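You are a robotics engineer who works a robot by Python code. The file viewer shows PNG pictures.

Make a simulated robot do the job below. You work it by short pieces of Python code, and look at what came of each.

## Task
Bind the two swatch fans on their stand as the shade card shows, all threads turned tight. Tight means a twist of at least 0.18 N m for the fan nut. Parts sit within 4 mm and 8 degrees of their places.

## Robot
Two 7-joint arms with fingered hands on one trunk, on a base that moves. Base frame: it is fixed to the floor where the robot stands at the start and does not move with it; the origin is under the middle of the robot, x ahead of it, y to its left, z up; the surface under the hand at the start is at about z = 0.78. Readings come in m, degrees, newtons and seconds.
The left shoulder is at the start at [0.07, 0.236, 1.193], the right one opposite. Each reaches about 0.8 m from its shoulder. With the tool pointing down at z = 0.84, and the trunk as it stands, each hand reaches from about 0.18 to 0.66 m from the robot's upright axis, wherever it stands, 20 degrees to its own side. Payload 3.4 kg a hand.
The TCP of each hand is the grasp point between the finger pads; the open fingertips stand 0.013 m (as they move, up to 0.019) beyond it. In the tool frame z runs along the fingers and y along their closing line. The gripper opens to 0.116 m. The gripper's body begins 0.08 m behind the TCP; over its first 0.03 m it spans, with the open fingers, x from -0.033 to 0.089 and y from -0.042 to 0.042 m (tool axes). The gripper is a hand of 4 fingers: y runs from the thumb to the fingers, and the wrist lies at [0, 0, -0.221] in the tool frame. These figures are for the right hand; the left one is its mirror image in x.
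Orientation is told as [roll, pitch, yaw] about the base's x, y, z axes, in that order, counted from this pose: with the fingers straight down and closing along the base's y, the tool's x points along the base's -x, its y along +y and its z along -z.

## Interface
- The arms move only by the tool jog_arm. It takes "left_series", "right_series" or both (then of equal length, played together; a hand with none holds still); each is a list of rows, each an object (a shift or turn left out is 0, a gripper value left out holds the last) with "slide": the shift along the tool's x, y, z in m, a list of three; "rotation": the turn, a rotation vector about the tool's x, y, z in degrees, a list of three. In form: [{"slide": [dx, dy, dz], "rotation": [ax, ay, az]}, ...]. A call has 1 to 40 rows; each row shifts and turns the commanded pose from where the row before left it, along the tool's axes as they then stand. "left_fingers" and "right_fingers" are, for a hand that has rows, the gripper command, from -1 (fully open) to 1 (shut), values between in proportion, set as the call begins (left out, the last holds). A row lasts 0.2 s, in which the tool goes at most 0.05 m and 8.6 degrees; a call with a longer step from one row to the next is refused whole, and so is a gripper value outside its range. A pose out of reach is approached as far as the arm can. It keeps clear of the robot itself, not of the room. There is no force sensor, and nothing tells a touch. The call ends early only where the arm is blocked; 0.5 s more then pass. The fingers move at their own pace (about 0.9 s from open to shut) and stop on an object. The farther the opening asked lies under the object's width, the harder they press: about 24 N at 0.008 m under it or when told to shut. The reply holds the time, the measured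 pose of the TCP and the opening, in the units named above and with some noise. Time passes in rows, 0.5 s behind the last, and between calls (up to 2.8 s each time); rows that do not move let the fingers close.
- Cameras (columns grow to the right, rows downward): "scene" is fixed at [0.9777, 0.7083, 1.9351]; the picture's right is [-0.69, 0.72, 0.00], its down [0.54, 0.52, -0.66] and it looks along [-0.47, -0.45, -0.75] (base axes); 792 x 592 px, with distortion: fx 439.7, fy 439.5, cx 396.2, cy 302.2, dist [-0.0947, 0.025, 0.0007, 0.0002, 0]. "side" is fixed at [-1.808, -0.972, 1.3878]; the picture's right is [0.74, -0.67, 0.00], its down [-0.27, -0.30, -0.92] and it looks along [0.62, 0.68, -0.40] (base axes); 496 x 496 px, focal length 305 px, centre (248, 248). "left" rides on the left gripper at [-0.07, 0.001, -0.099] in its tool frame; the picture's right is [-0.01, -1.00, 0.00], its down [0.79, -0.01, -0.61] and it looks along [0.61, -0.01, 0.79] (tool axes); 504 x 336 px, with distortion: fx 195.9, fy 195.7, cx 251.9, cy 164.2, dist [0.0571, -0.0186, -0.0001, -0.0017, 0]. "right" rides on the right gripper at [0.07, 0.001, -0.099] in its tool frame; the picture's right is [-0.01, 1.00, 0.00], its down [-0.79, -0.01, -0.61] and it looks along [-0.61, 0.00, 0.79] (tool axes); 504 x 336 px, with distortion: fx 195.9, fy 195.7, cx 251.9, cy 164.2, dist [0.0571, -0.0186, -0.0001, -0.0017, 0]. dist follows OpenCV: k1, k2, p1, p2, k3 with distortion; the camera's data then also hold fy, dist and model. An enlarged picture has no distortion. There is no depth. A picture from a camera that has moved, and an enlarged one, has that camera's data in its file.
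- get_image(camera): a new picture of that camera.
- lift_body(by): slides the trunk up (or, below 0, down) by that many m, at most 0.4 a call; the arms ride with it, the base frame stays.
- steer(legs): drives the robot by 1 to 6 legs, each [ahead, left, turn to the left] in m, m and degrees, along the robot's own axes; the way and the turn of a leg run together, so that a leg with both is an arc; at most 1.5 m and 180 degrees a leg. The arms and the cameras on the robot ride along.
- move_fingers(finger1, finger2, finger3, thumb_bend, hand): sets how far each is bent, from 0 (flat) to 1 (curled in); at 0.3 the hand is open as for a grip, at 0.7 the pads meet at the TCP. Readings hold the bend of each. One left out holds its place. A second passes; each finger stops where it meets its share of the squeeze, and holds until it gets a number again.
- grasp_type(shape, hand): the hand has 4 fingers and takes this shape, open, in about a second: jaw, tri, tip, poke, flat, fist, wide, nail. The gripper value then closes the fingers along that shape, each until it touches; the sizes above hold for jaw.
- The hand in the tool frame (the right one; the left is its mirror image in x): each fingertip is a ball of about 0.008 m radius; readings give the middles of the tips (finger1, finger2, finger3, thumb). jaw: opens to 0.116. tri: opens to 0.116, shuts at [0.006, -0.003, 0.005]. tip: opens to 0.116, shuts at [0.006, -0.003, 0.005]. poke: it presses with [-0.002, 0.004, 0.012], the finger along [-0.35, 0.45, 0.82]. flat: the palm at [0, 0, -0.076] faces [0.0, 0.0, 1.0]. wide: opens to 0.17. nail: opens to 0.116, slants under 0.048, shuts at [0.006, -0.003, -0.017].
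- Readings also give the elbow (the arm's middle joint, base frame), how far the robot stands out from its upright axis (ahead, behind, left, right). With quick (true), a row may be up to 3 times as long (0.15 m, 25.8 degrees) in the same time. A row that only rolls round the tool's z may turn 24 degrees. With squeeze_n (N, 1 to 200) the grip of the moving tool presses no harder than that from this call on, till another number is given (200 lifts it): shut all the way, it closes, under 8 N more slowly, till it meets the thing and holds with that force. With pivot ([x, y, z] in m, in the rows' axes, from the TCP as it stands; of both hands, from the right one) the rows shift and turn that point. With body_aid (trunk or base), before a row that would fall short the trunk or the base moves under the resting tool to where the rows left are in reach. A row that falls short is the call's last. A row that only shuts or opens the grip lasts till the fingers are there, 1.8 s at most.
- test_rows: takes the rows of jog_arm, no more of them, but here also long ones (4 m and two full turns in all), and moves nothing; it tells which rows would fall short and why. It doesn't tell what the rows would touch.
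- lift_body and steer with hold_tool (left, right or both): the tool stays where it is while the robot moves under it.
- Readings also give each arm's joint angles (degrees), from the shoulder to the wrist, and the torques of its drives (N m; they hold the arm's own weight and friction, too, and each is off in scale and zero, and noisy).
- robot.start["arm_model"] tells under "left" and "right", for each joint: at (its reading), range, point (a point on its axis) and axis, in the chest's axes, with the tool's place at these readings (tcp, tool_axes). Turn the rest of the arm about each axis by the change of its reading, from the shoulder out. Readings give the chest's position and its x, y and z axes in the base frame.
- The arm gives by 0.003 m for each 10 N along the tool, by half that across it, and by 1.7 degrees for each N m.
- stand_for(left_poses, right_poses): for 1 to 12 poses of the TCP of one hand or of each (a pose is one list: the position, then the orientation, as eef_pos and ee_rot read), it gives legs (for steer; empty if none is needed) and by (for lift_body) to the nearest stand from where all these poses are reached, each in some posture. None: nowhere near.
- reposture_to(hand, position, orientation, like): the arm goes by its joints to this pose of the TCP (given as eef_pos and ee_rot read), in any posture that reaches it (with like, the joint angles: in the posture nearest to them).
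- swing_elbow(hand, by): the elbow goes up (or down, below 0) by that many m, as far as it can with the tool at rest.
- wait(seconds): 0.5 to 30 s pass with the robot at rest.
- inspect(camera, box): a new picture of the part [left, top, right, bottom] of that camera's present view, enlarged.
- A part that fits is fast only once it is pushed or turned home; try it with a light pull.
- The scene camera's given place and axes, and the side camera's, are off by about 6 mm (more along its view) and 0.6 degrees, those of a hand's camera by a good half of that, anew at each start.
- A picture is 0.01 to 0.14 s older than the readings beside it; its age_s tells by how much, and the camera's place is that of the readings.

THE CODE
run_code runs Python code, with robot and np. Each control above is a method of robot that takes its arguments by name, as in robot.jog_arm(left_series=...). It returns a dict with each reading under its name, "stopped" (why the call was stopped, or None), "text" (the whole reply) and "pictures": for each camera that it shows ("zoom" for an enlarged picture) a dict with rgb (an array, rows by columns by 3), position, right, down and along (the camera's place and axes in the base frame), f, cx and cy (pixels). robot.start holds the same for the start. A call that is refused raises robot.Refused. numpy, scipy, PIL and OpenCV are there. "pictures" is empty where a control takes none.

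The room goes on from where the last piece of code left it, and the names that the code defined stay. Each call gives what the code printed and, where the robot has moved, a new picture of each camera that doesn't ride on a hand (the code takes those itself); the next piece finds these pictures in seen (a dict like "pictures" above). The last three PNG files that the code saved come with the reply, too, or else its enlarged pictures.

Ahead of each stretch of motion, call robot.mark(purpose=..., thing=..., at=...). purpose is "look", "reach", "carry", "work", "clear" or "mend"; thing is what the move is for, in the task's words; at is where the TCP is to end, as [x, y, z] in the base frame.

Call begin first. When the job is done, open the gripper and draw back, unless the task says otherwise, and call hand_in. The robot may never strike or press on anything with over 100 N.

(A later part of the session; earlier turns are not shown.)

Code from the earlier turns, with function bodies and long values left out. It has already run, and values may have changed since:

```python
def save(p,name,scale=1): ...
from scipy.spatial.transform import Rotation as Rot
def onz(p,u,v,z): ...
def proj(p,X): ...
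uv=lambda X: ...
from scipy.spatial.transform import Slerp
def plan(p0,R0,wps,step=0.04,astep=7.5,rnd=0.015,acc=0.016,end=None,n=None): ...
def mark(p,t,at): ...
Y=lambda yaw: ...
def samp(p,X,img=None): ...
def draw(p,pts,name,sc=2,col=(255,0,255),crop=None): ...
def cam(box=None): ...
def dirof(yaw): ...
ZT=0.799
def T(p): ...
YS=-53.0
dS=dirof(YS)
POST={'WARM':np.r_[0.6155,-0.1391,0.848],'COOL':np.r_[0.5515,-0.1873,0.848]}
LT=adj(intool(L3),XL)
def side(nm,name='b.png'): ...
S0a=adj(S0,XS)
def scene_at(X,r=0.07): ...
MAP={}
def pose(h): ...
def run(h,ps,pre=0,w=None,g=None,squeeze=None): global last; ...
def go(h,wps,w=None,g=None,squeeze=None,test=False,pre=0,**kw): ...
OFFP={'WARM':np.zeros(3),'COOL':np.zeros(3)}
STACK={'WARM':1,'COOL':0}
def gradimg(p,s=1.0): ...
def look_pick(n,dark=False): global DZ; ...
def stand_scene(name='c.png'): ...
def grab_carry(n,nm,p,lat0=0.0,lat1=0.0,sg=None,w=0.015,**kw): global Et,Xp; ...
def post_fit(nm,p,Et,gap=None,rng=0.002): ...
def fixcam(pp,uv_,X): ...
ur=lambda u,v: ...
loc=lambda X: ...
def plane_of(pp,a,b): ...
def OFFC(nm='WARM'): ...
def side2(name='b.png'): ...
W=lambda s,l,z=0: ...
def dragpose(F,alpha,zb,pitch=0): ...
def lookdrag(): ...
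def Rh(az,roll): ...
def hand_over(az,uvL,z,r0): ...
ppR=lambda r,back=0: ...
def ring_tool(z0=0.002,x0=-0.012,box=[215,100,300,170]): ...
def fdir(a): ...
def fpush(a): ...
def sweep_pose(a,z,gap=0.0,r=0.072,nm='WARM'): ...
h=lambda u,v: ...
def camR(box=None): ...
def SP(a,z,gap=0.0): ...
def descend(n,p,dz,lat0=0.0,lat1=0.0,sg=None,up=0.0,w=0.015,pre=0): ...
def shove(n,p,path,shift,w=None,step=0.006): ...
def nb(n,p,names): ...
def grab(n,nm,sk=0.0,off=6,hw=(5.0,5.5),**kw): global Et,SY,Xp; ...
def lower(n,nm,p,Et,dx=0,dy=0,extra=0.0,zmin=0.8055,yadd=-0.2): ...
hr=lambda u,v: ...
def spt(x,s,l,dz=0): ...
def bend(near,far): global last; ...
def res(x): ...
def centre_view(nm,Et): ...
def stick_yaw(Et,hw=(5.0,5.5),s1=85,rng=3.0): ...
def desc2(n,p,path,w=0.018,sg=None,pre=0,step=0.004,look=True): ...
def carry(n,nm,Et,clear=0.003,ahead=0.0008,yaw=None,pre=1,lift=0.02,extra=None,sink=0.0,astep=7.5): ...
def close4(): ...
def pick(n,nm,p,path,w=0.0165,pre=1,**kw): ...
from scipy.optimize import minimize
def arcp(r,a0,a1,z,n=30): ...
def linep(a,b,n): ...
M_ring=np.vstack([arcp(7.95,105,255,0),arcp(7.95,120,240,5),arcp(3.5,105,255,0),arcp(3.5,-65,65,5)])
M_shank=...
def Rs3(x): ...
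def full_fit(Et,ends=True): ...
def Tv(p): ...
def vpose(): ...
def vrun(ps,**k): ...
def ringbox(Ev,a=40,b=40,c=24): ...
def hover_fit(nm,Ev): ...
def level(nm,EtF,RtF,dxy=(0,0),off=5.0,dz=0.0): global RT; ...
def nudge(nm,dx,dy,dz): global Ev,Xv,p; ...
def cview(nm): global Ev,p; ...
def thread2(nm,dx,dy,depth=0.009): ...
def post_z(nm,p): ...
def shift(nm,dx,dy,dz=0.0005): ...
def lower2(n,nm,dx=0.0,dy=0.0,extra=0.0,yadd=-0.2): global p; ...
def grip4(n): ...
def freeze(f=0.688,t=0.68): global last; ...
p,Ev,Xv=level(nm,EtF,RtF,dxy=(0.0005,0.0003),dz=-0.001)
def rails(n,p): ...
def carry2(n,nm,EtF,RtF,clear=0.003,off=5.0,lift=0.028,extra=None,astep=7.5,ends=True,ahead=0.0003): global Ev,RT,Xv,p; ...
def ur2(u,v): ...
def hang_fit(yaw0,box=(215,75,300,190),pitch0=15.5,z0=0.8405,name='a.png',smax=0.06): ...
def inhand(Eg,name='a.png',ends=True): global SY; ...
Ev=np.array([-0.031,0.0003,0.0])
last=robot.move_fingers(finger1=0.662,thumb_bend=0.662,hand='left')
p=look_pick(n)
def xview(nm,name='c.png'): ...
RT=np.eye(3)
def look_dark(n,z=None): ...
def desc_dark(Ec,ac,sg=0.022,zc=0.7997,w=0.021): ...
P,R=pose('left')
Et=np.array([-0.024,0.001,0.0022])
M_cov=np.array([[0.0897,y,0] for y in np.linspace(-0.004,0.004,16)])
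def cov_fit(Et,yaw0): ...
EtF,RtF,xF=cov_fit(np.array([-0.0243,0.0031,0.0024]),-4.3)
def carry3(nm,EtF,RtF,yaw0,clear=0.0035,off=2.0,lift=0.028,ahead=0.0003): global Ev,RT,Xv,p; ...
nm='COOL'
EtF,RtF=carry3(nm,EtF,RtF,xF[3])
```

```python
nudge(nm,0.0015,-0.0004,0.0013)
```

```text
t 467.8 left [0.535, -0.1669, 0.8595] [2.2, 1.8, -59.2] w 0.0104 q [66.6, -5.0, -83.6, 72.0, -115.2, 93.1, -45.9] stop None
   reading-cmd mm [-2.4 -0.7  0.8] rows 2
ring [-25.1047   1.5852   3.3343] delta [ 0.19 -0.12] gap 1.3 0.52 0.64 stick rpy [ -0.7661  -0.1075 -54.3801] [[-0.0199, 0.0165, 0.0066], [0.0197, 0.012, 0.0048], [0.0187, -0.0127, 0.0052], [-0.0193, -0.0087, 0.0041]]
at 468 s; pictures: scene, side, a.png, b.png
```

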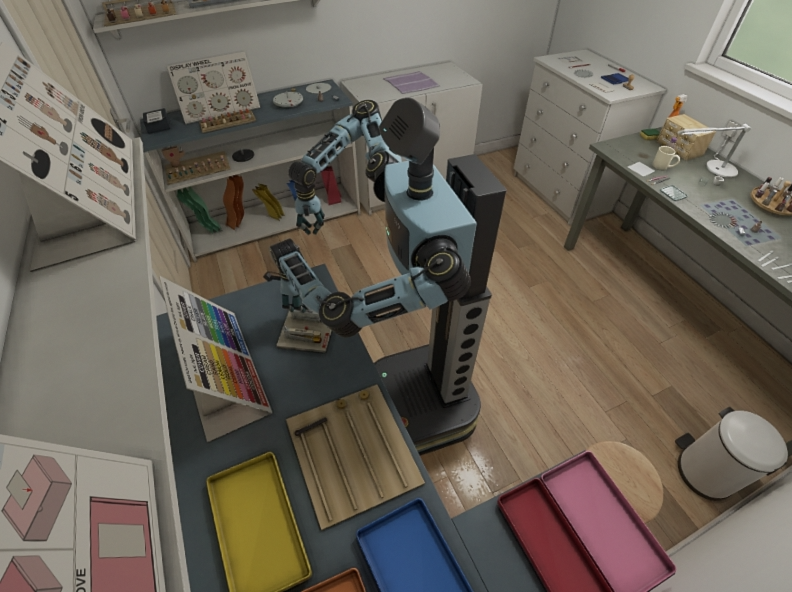

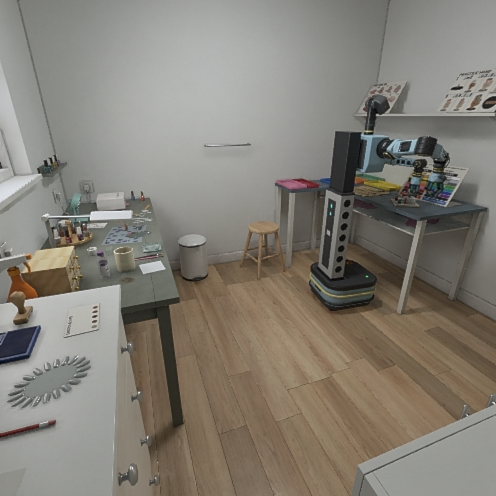

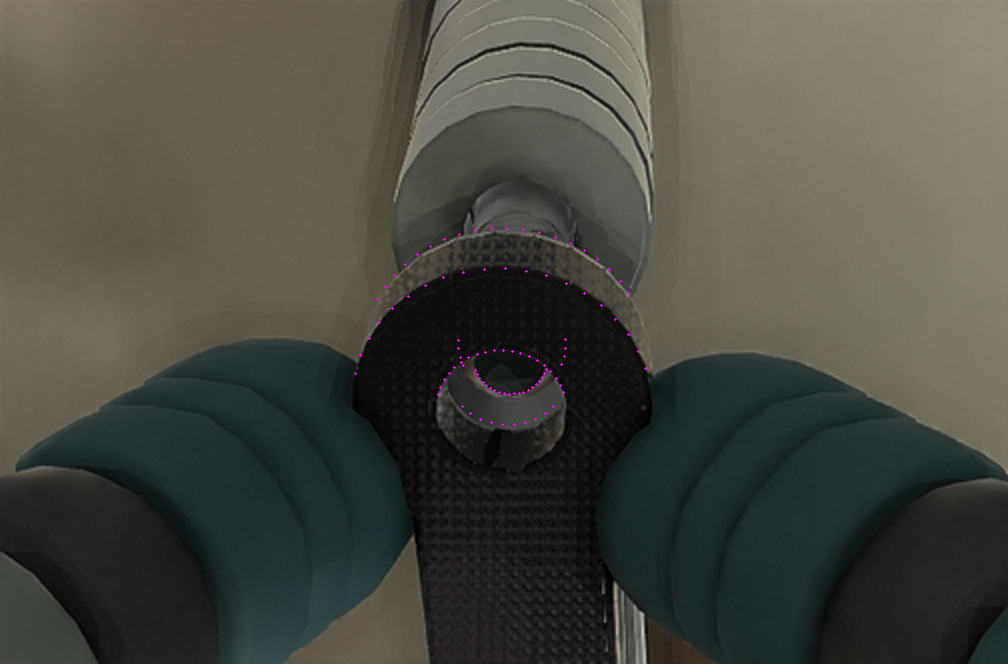

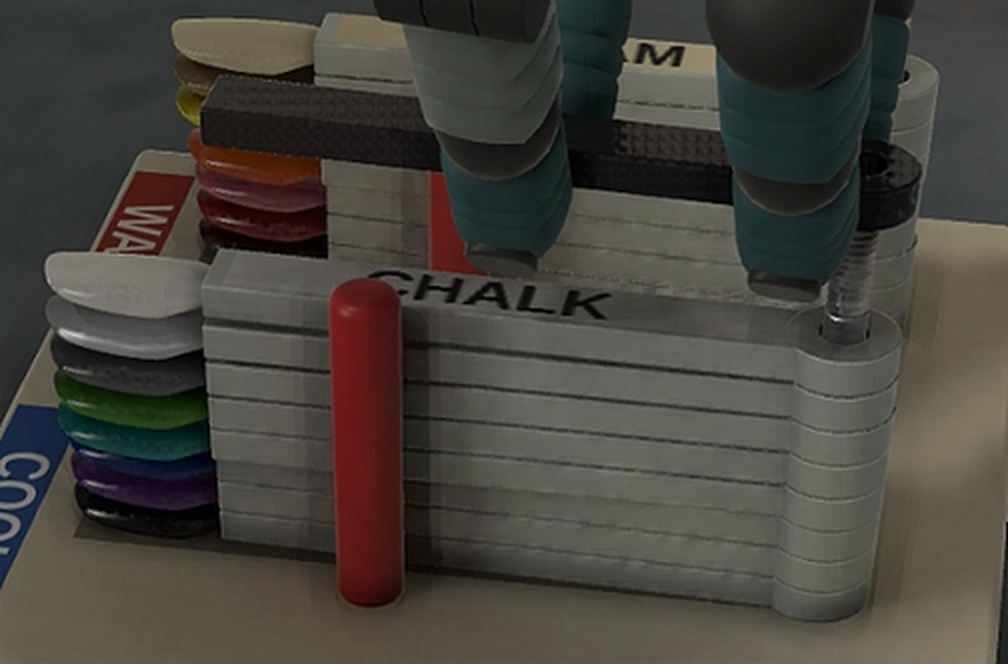

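```python
d=thread2(nm,-0.0001,-0.0001,depth=0.007)
```

```text
t 469.4 left [0.5358, -0.1668, 0.8501] [2.2, 1.7, -59.0] w 0.0091 q [66.0, -5.2, -84.2, 71.3, -115.6, 92.2, -46.1] stop None
   reading-cmd mm [-1.5 -0.5 -0.3] rows 5
ring moved [-1.04  0.53] post-ring [ 1.01 -0.57 -2.09] 0.38 0.56 [[-0.0185, 0.0128, 0.0046], [0.0186, 0.0102, 0.0044], [0.0195, -0.0123, 0.0045], [-0.0188, -0.0115, 0.0054]]
at 471 s; pictures: scene, side, a.png, b.png
```

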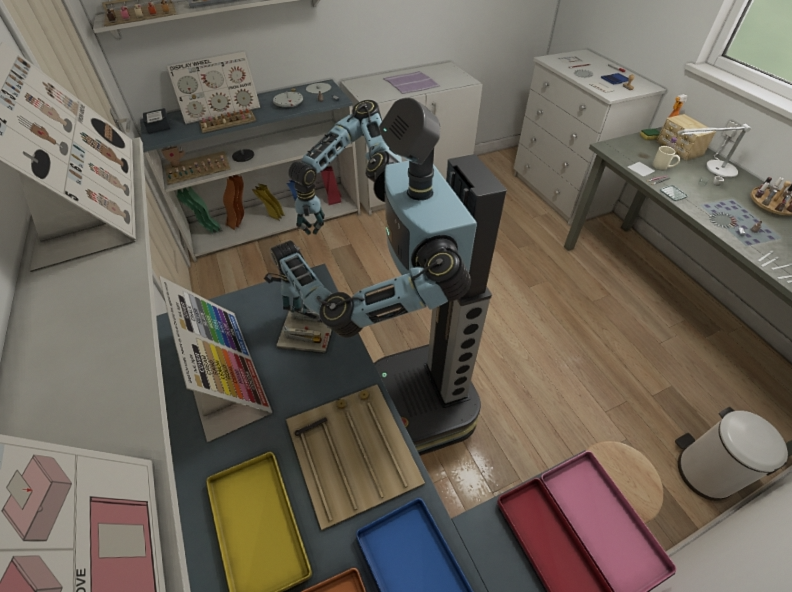

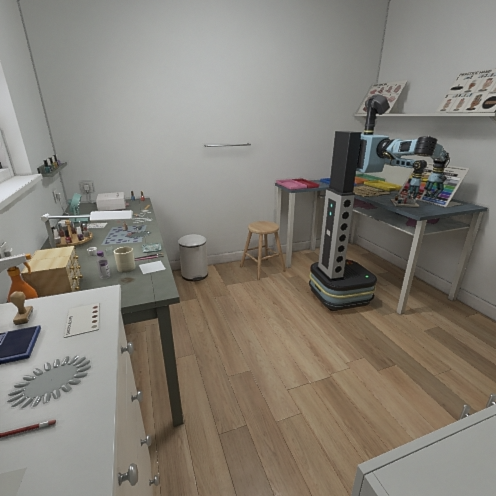

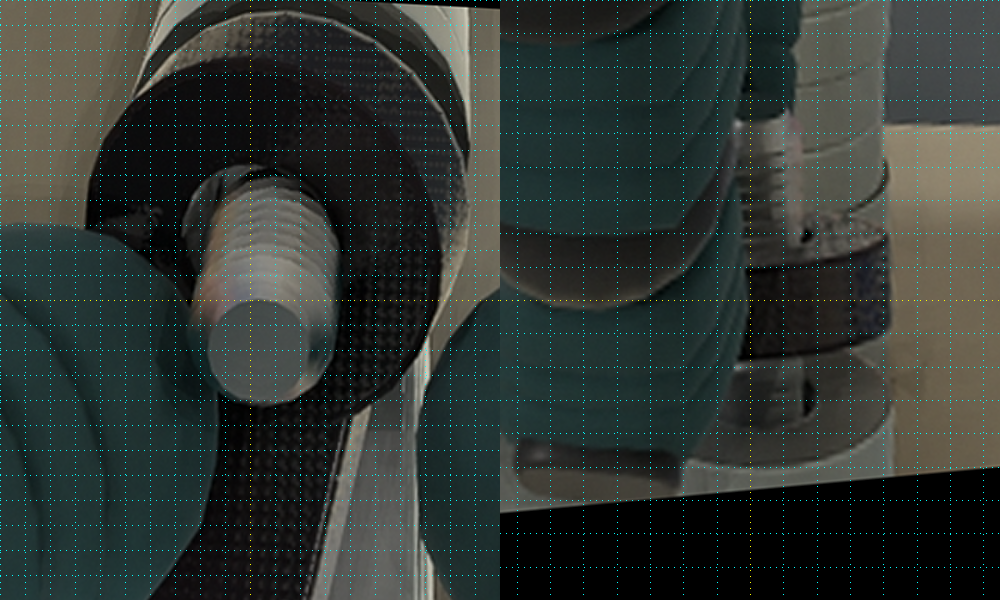

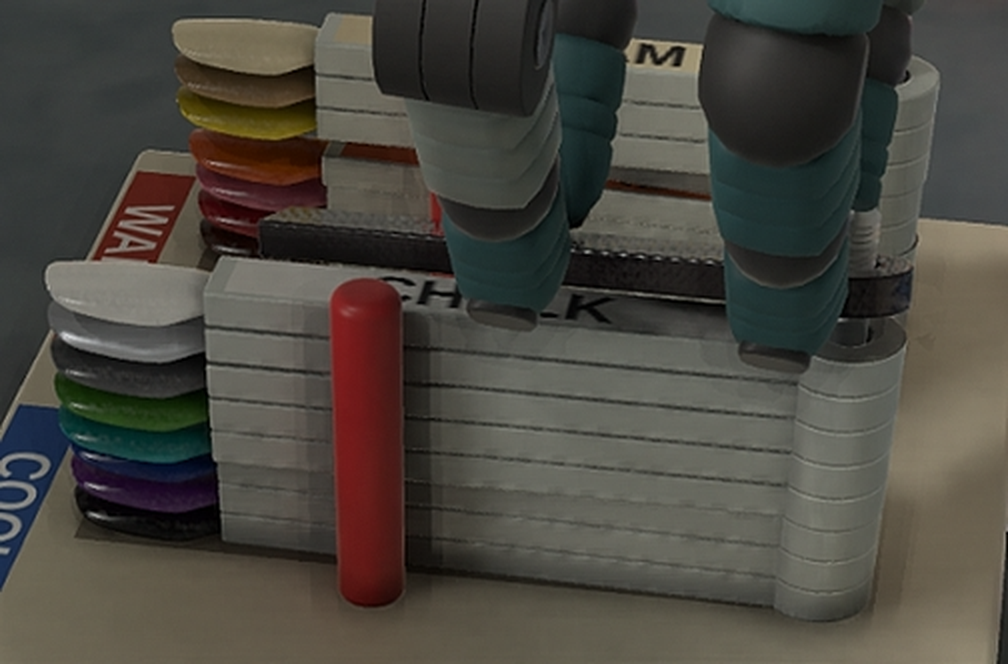

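```python
RT=np.eye(3)
Rg=Y(YS-1);G=POST[nm]+[0.0019,0.0018,0]+0.0160*dirof(YS-1);G[2]=0.8505
mark('mend','cover stick',G)
go('left',[(G,Rg)],w=0.038,pre=2,step=0.006,acc=0.004,astep=3)
pl=cam([195,70,320,200]);save(pl,'a.png',1.5);side(nm)
q=proj(LT,np.array([-0.016,0,0.009]))[0];pl=cam([q[0]-27,q[1]-20,q[0]+27,q[1]+16]);save(pl,'c.png',2)
print(last['left_fingertips'])
```

```text
t 472.5 left [0.5422, -0.1738, 0.8504] [0.1, 0.5, -54.1] w 0.0361 q [65.5, -4.5, -82.9, 70.6, -115.8, 90.2, -43.1] stop None
   reading-cmd mm [-1.6 -0.9 -0.1] rows 5
[[-0.0187, 0.0273, 0.0048], [0.0188, 0.0268, 0.0049], [0.0187, -0.0268, 0.0049], [-0.0195, -0.0273, 0.0049]]
at 473 s; pictures: scene, side, a.png, b.png, c.png
```

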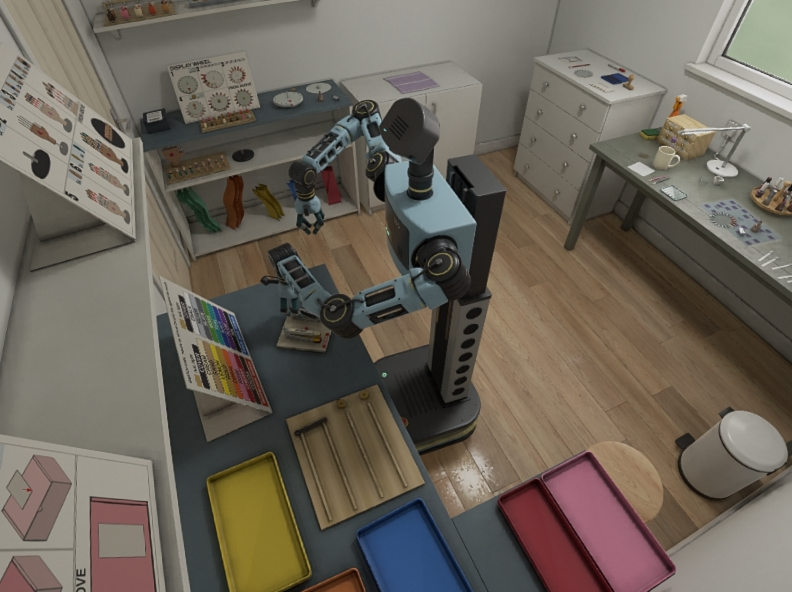

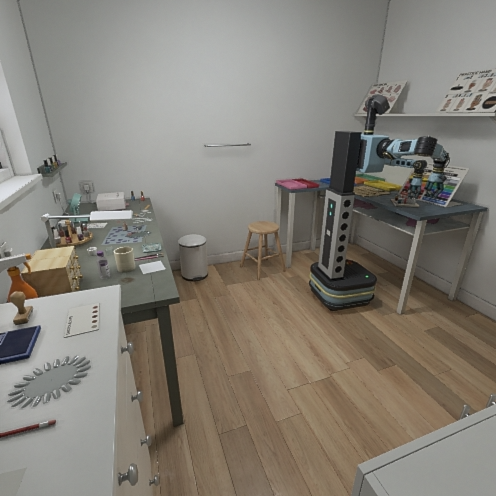

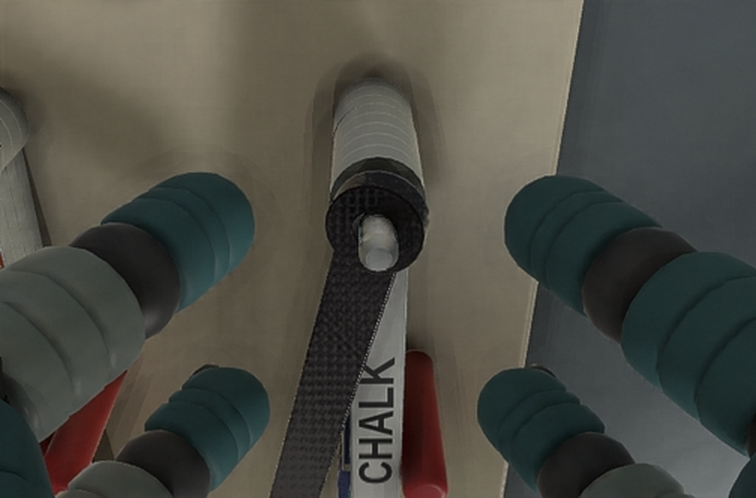

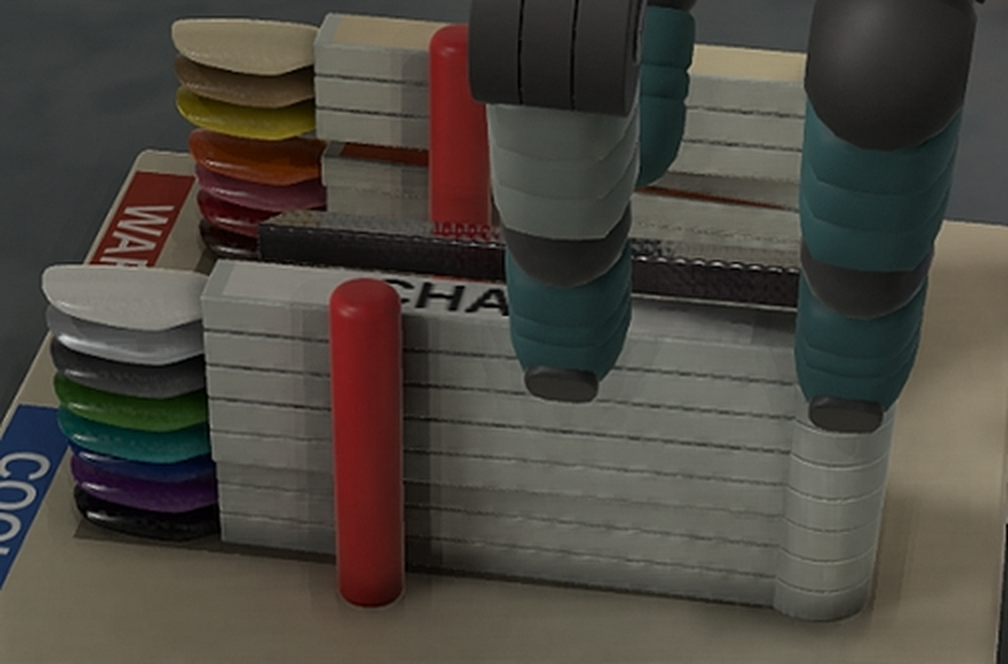

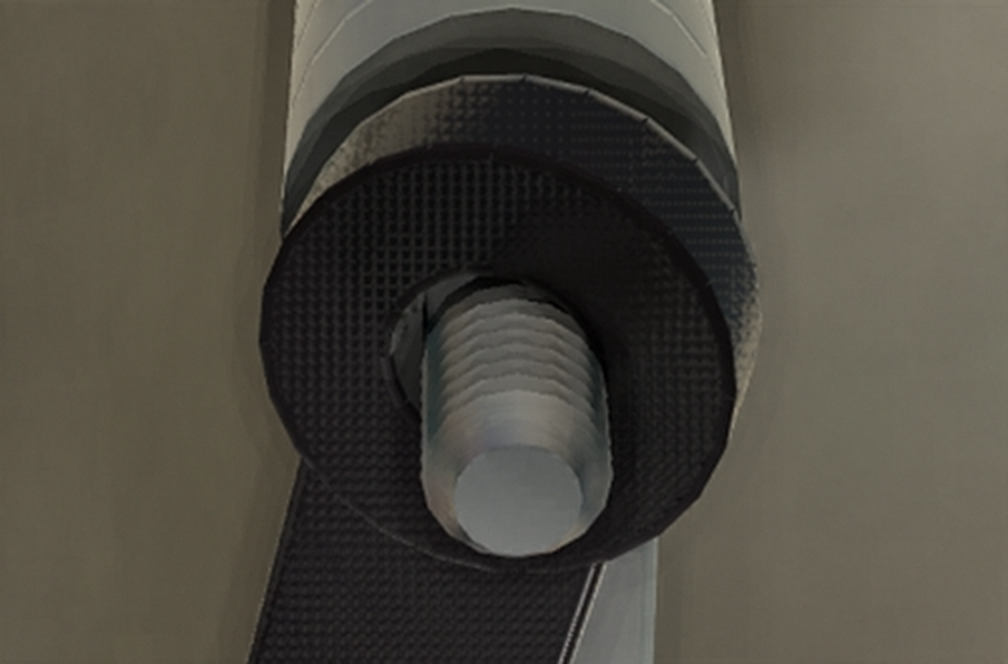

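```python
P,R=pose('left');G=P+R@np.array([0,0.0003,0]);G[2]=0.841
Ew=G+R@np.array([-0.016,0,0]);Rg=Y(YS-0.3);G=Ew+0.016*dirof(YS-0.3)
go('left',[(G,Rg)],step=0.005,acc=0.005,squeeze=6)
last=robot.move_fingers(finger2=0.66,finger3=0.66,hand='left');print(last['left_fingertips'])
pl=cam([195,70,320,200]);save(pl,'a.png',1.5);side(nm)
q=proj(LT,np.array([-0.016,0,0.002]))[0];pl=cam([q[0]-27,q[1]-20,q[0]+27,q[1]+16]);save(pl,'c.png',2)
```

```text
t 473.5 left [0.5426, -0.1734, 0.8412] [0.2, 0.5, -53.8] w 0.0361 q [64.7, -4.7, -83.6, 69.5, -116.3, 89.1, -43.1] stop None
   reading-cmd mm [-1.3 -0.6  0.2] rows 3
[[-0.0187, 0.0273, 0.0048], [0.0181, 0.0192, 0.0064], [0.0192, -0.0167, 0.0052], [-0.0195, -0.0273, 0.0049]]
at 476 s; pictures: scene, side, a.png, b.png, c.png
```

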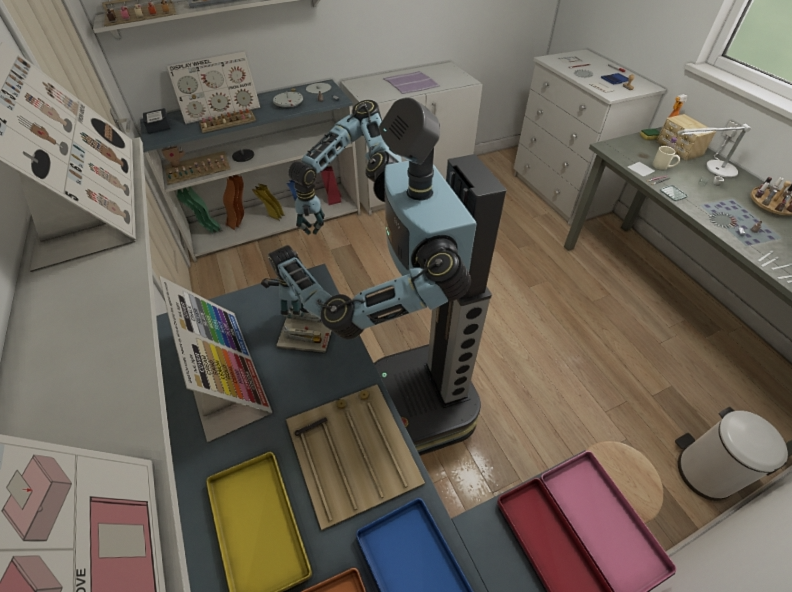

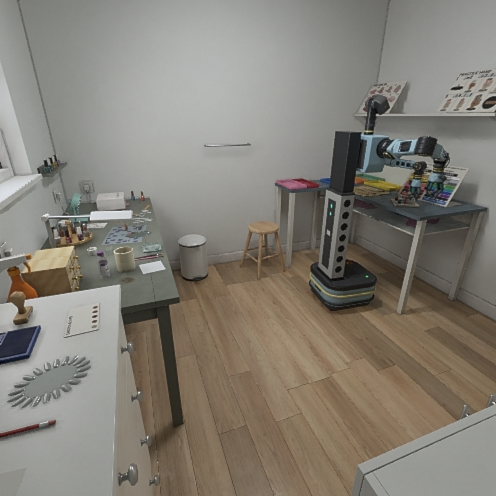

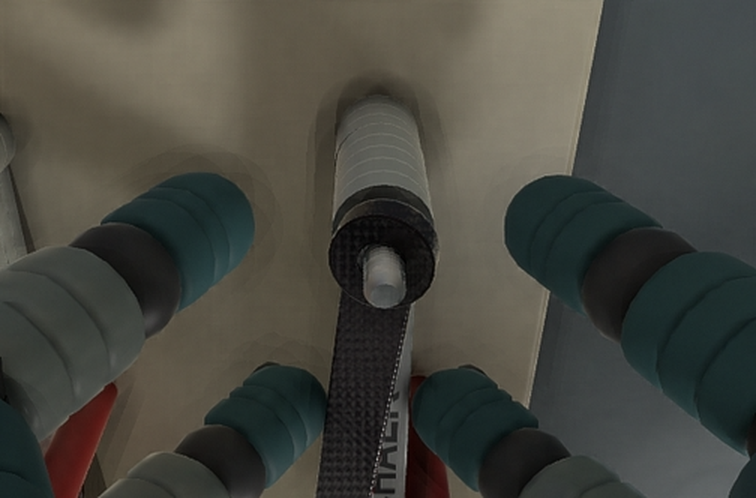

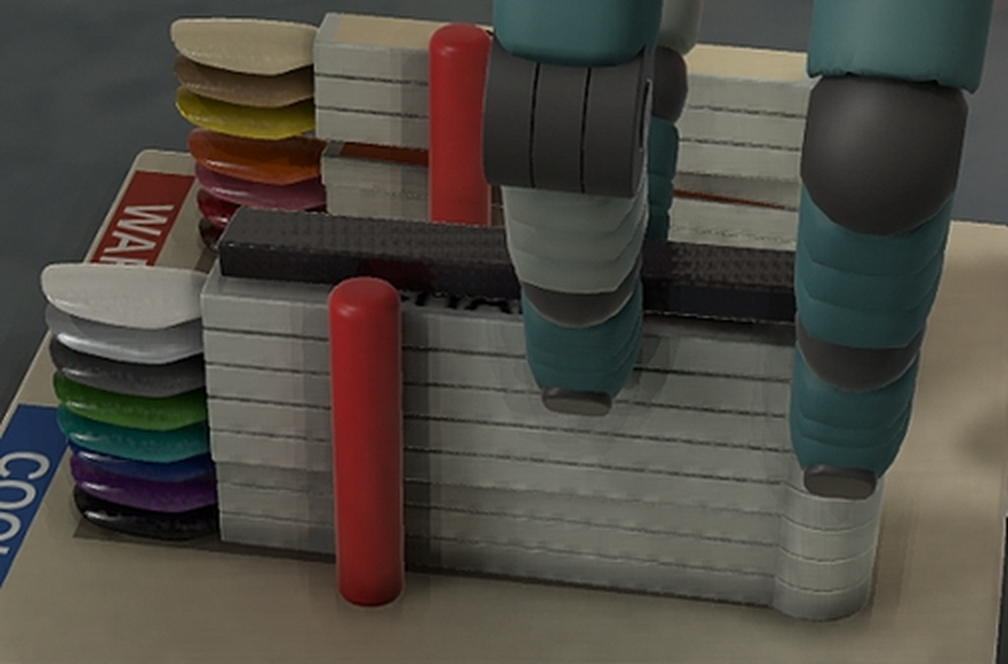

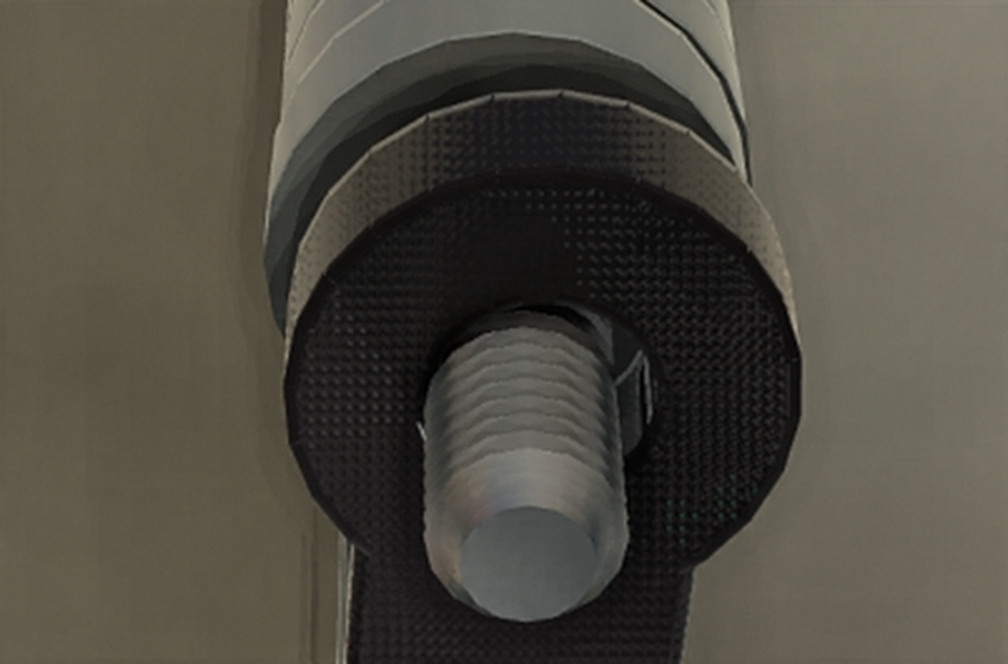

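```python
P,R=pose('left');G=P+R@np.array([0,-0.0004,0])+[0,0,0.005]
mark('mend','cover stick',G)
run('left',[(P+(G-P)*0.4,R),(G,R)],w=0.024,pre=1,squeeze=6)
last=robot.move_fingers(finger1=0.662,thumb_bend=0.662,hand='left');print(last['left_fingertips'])
pl=cam([195,70,320,200]);save(pl,'a.png',1.5);side(nm)
q=proj(LT,np.array([-0.016,0,0.006]))[0];pl=cam([q[0]-27,q[1]-20,q[0]+27,q[1]+16]);save(pl,'c.png',2)
```

```text
t 476.6 left [0.5423, -0.1741, 0.8441] [0.2, 0.5, -53.7] w 0.0229 q [65.1, -4.8, -83.3, 69.6, -116.1, 89.5, -42.9] stop None
   reading-cmd mm [-1.3 -1.1 -1.9] rows 3
[[-0.0191, 0.0154, 0.0049], [0.0189, 0.0204, 0.0047], [0.0197, -0.0203, 0.0054], [-0.0193, -0.0139, 0.0053]]
at 478 s; pictures: scene, side, a.png, b.png, c.png
```

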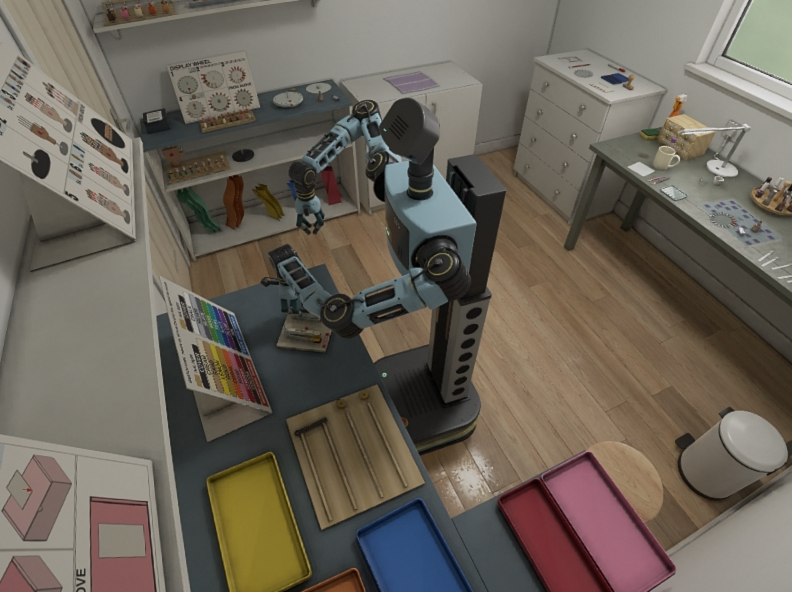

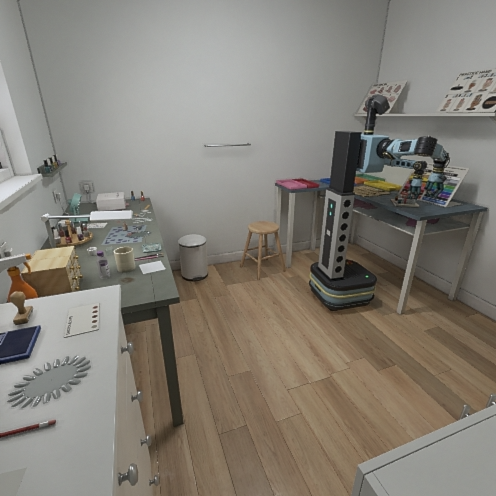

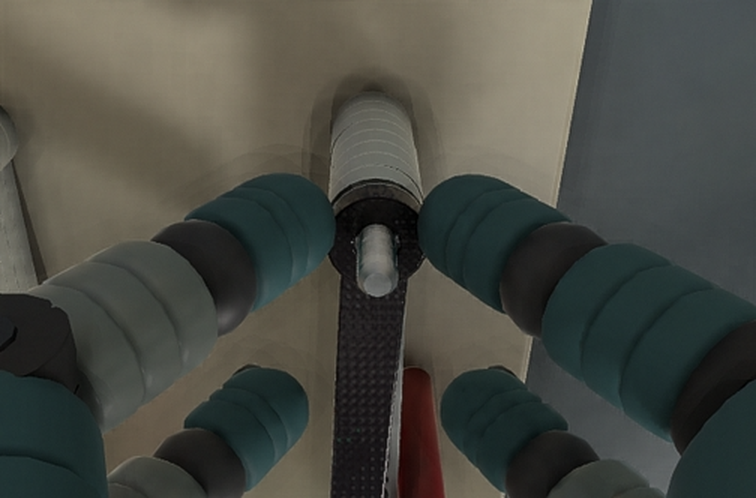

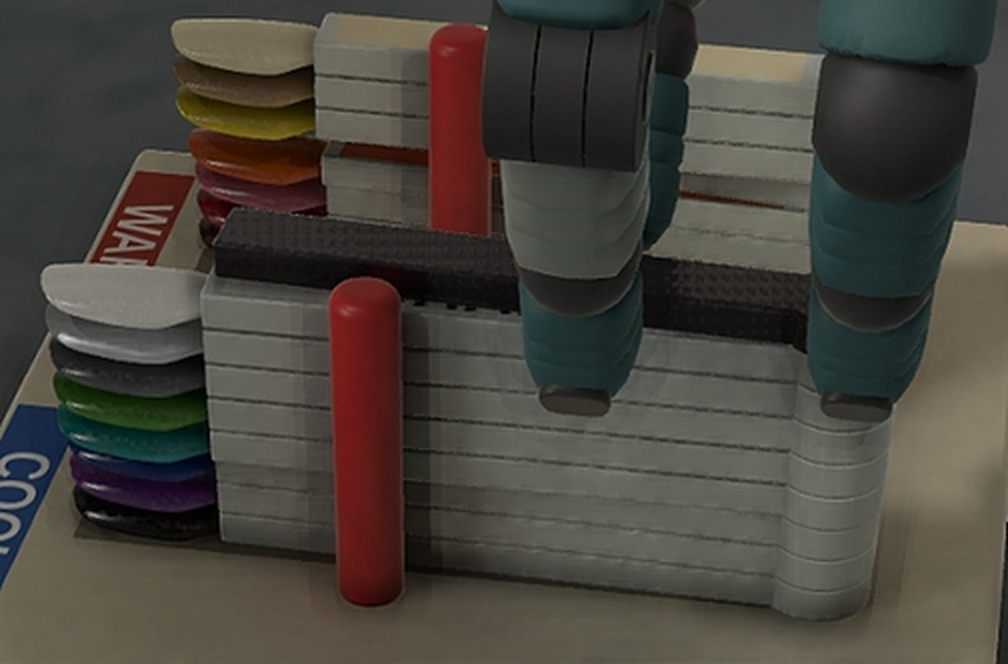

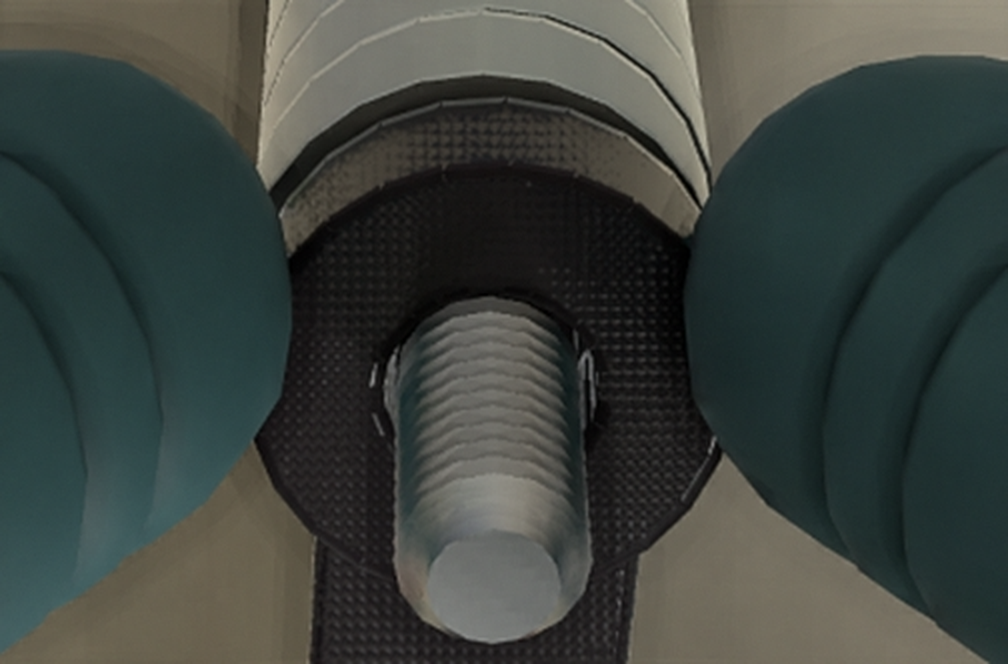

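```python
print(uv(onz(S0a,271,411,0.79)),uv(onz(S0a,208,440,0.783)),uv(onz(S0a,238,318,0.79)),uv(MAP['COVER2'][0]))
E,yaw=MAP['COVER2'];ps=scene_at(E+0.02*dirof(yaw),0.1);save(ps,'a.png',1.3)
```

```text
[0.7385 0.3384 0.79  ] [0.9247 0.3509 0.783 ] [ 0.7588 -0.0466  0.79  ] [0.6877 0.4373 0.799 ]
at 478 s; pictures: a.png
```

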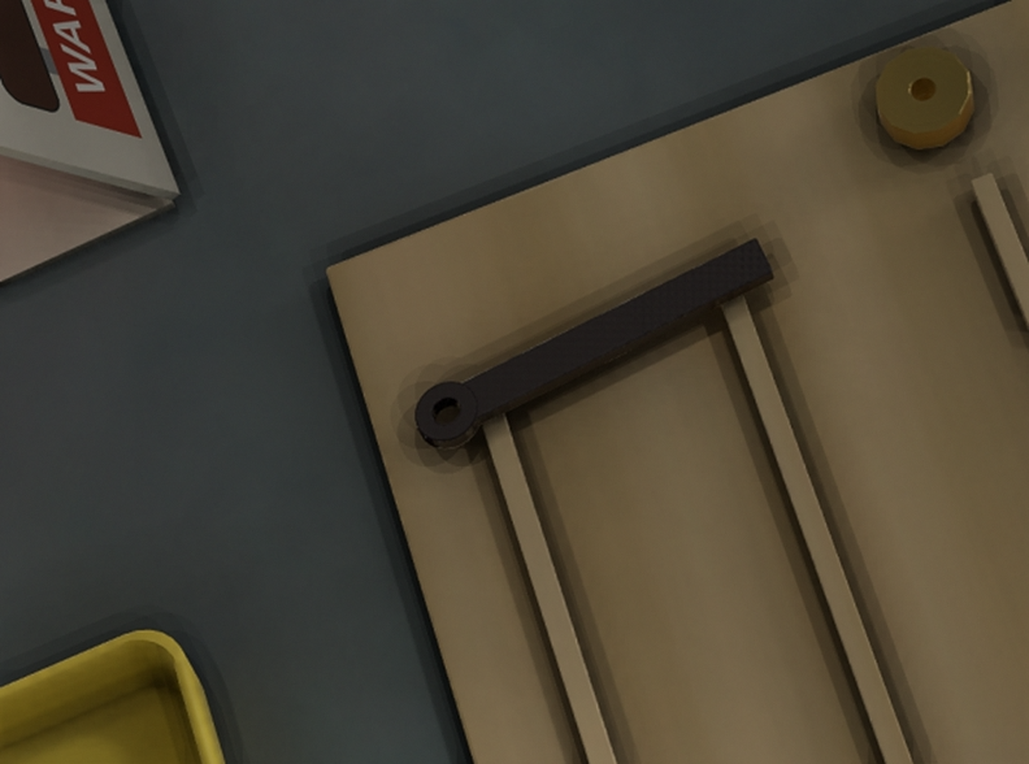

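```python
RT=np.eye(3);n='COVER2'
E,yaw=MAP[n];G=E+0.0205*dirof(yaw);G[2]=ZT+0.005;H=G+[0,0,0.014]
P,R=pose('left');U=P.copy();U[2]=0.878;m=H+(U-H)*0.12;m[2]=H[2]+0.035;k=U+(H-U)*0.3;k[2]=0.88
mark('reach','cover stick',G)
go('left',[(U,None),(k,Slerp([0,1],Rot.from_matrix([R,Y(yaw)]))(0.3).as_matrix()),(m,Y(yaw)),(H,None)],w=0.024,pre=1,step=0.046,rnd=0.006)
STACK['COOL']=9;side('COOL')
Ec,ac=look_dark(n)
```

```text
t 481.7 left [0.7816, 0.1518, 0.82] [0.3, 0.4, -17.6] w 0.0227 q [56.0, 54.2, -70.8, 89.2, -109.2, 81.1, -46.8] stop None
   reading-cmd mm [-0.3 -2.2  2. ] rows 13
eye in tool [-20.573    0.0807  20.2711] 0.59 yaw in hand 0.4 off 0.05 0.57
at 482 s; pictures: scene, side, b.png, a.png, c.png
```

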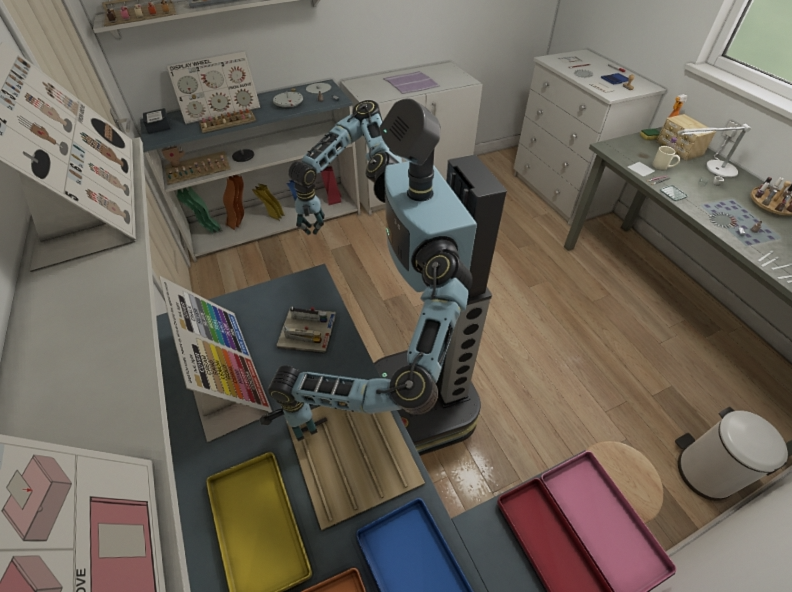

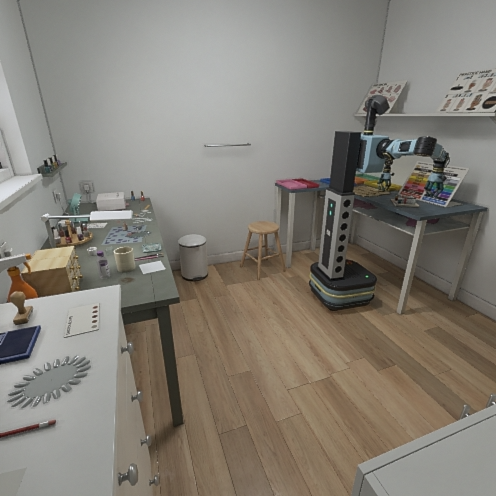

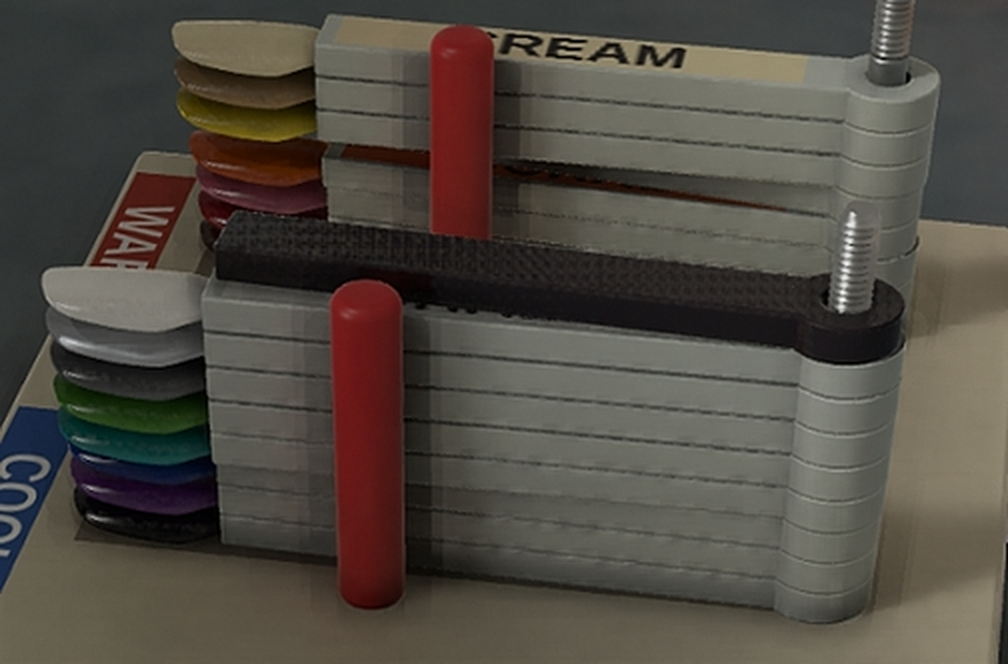

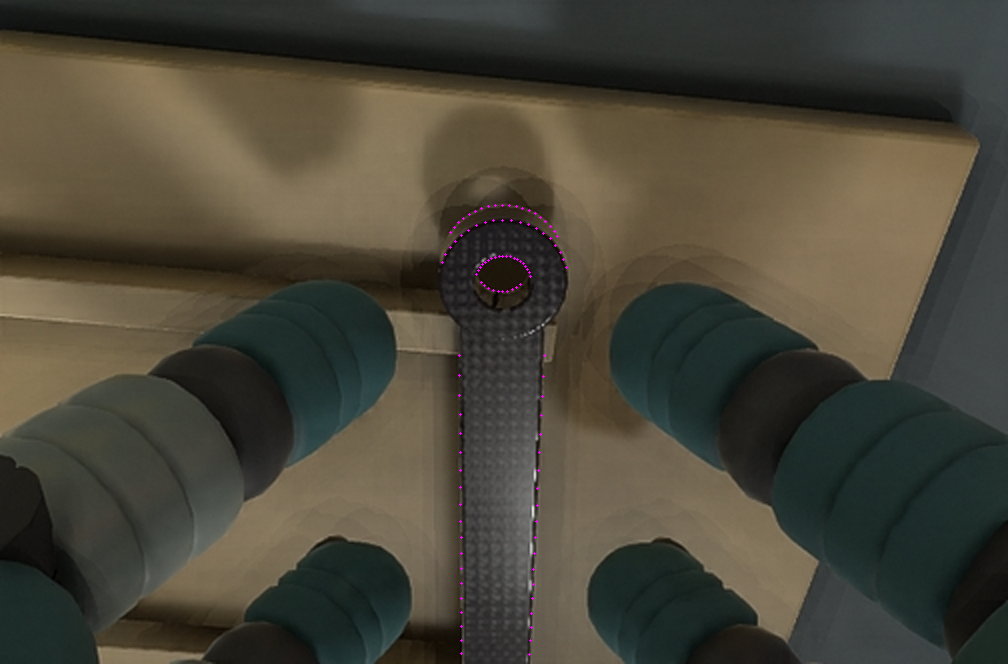

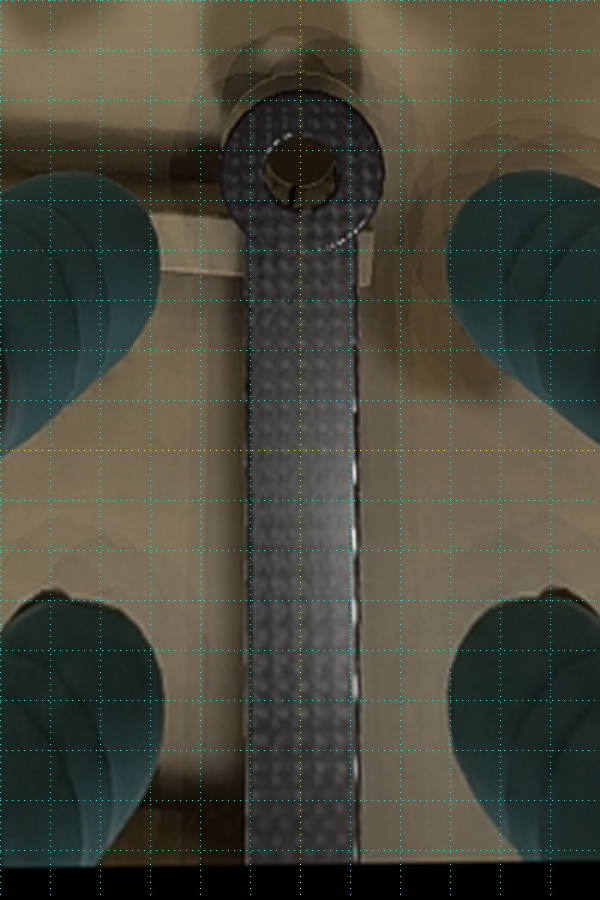

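```python
Et=desc_dark(Ec-[0,0.0004,0],ac,sg=0.016,w=0.022)
```

```text
t 483.1 left [0.7853, 0.1507, 0.8035] [0.3, 0.3, -17.6] w 0.021 q [55.0, 52.4, -71.5, 85.9, -110.1, 78.9, -47.9] stop None
   reading-cmd mm [-0.8 -1.5  3.8] rows 5
eye [-16.7349   1.3557   2.    ] 0.56 z 0.8023841257111773 [[-0.0192, 0.0188, 0.0059], [0.0188, 0.0191, 0.005], [0.0191, -0.0185, 0.0058], [-0.0188, -0.0183, 0.0048]] [9.38, 3.02, 4.43, 0.78, -0.13, -0.01, 0.03]
at 483 s; pictures: scene, side, c.png
```

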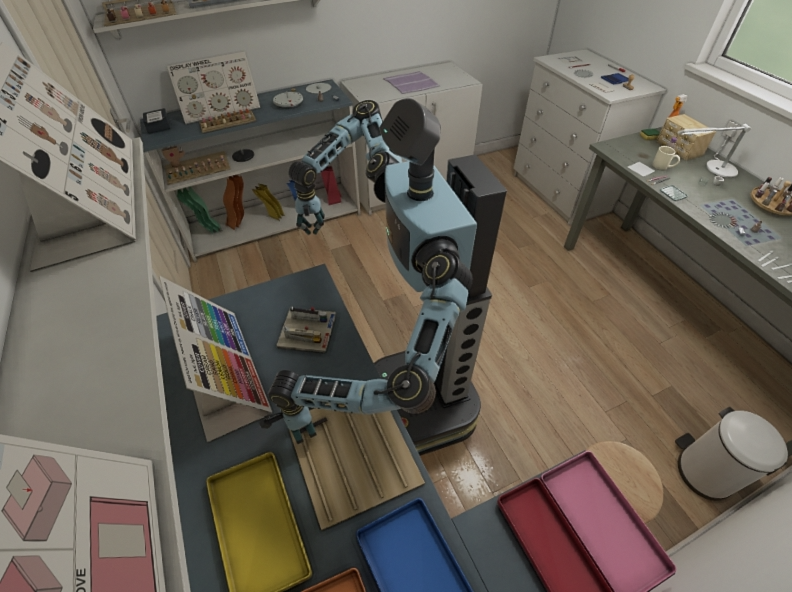

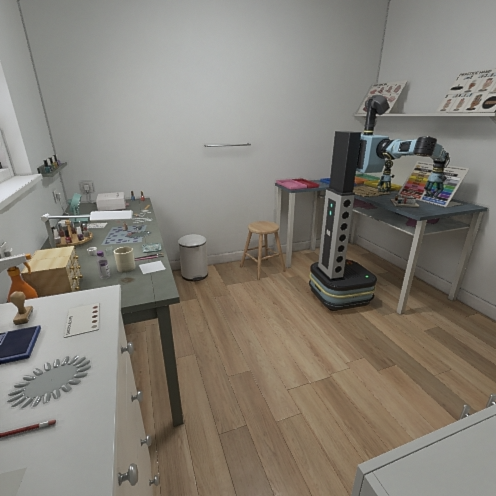

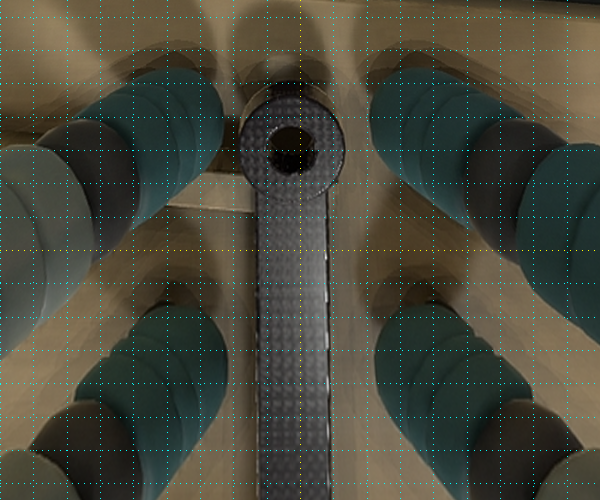

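```python
P,R=pose('left');P2=P+R@np.array([0,0.0014,0.0008]);mark('carry','cover stick',P2+[0,0,0.006])
run('left',[(P2,R)])
run('left',[(P2,R)]*5+[(P2+[0,0,0.006],R)],g=1.0,squeeze=6);print(last['left_bend'],last['left_fingertips'])
last=robot.move_fingers(finger1=0.672,thumb_bend=0.664,finger2=0.686,finger3=0.686,hand='left');print(last['left_bend'],last['left_fingertips'])
EtF,RtF,xF=cov_fit(np.array([-0.0165,0.0005,0.0025]),-0.8)
```

```text
t 483.8 left [0.7856, 0.1511, 0.8033] [0.3, 0.3, -17.6] w 0.0223 q [55.0, 52.3, -71.5, 85.6, -110.0, 78.9, -48.1] stop None
   reading-cmd mm [-1.  -2.4  4.4] rows 1
t 485.6 left [0.7846, 0.1507, 0.8056] [0.3, 0.4, -17.6] w 0.0108 q [55.2, 52.7, -71.3, 86.5, -109.9, 79.5, -47.7] stop None
   reading-cmd mm [-2.  -2.8  0.7] rows 6
[0.67, 0.68, 0.67, 0.66] [[-0.0189, 0.0134, 0.0045], [0.019, 0.0104, 0.0032], [0.0185, -0.012, 0.0038], [-0.0191, -0.0119, 0.0042]]
[0.67, 0.67, 0.66, 0.66] [[-0.0193, 0.0137, 0.0053], [0.0189, 0.012, 0.0048], [0.0192, -0.0131, 0.0054], [-0.0194, -0.0155, 0.0048]]
-0.995 [-15.04  -0.8    0.56   0.52  -3.08   3.33]
-0.99 [-15.32  -0.75   0.02   0.52  -3.3    3.4 ]
-0.918 [-15.24  -1.56   0.14   1.12  -3.2    4.54]
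-0.9 [-12.4   -1.05   6.05   0.46   1.45   5.  ]
at 486 s; pictures: scene, side, a.png, c.png
```

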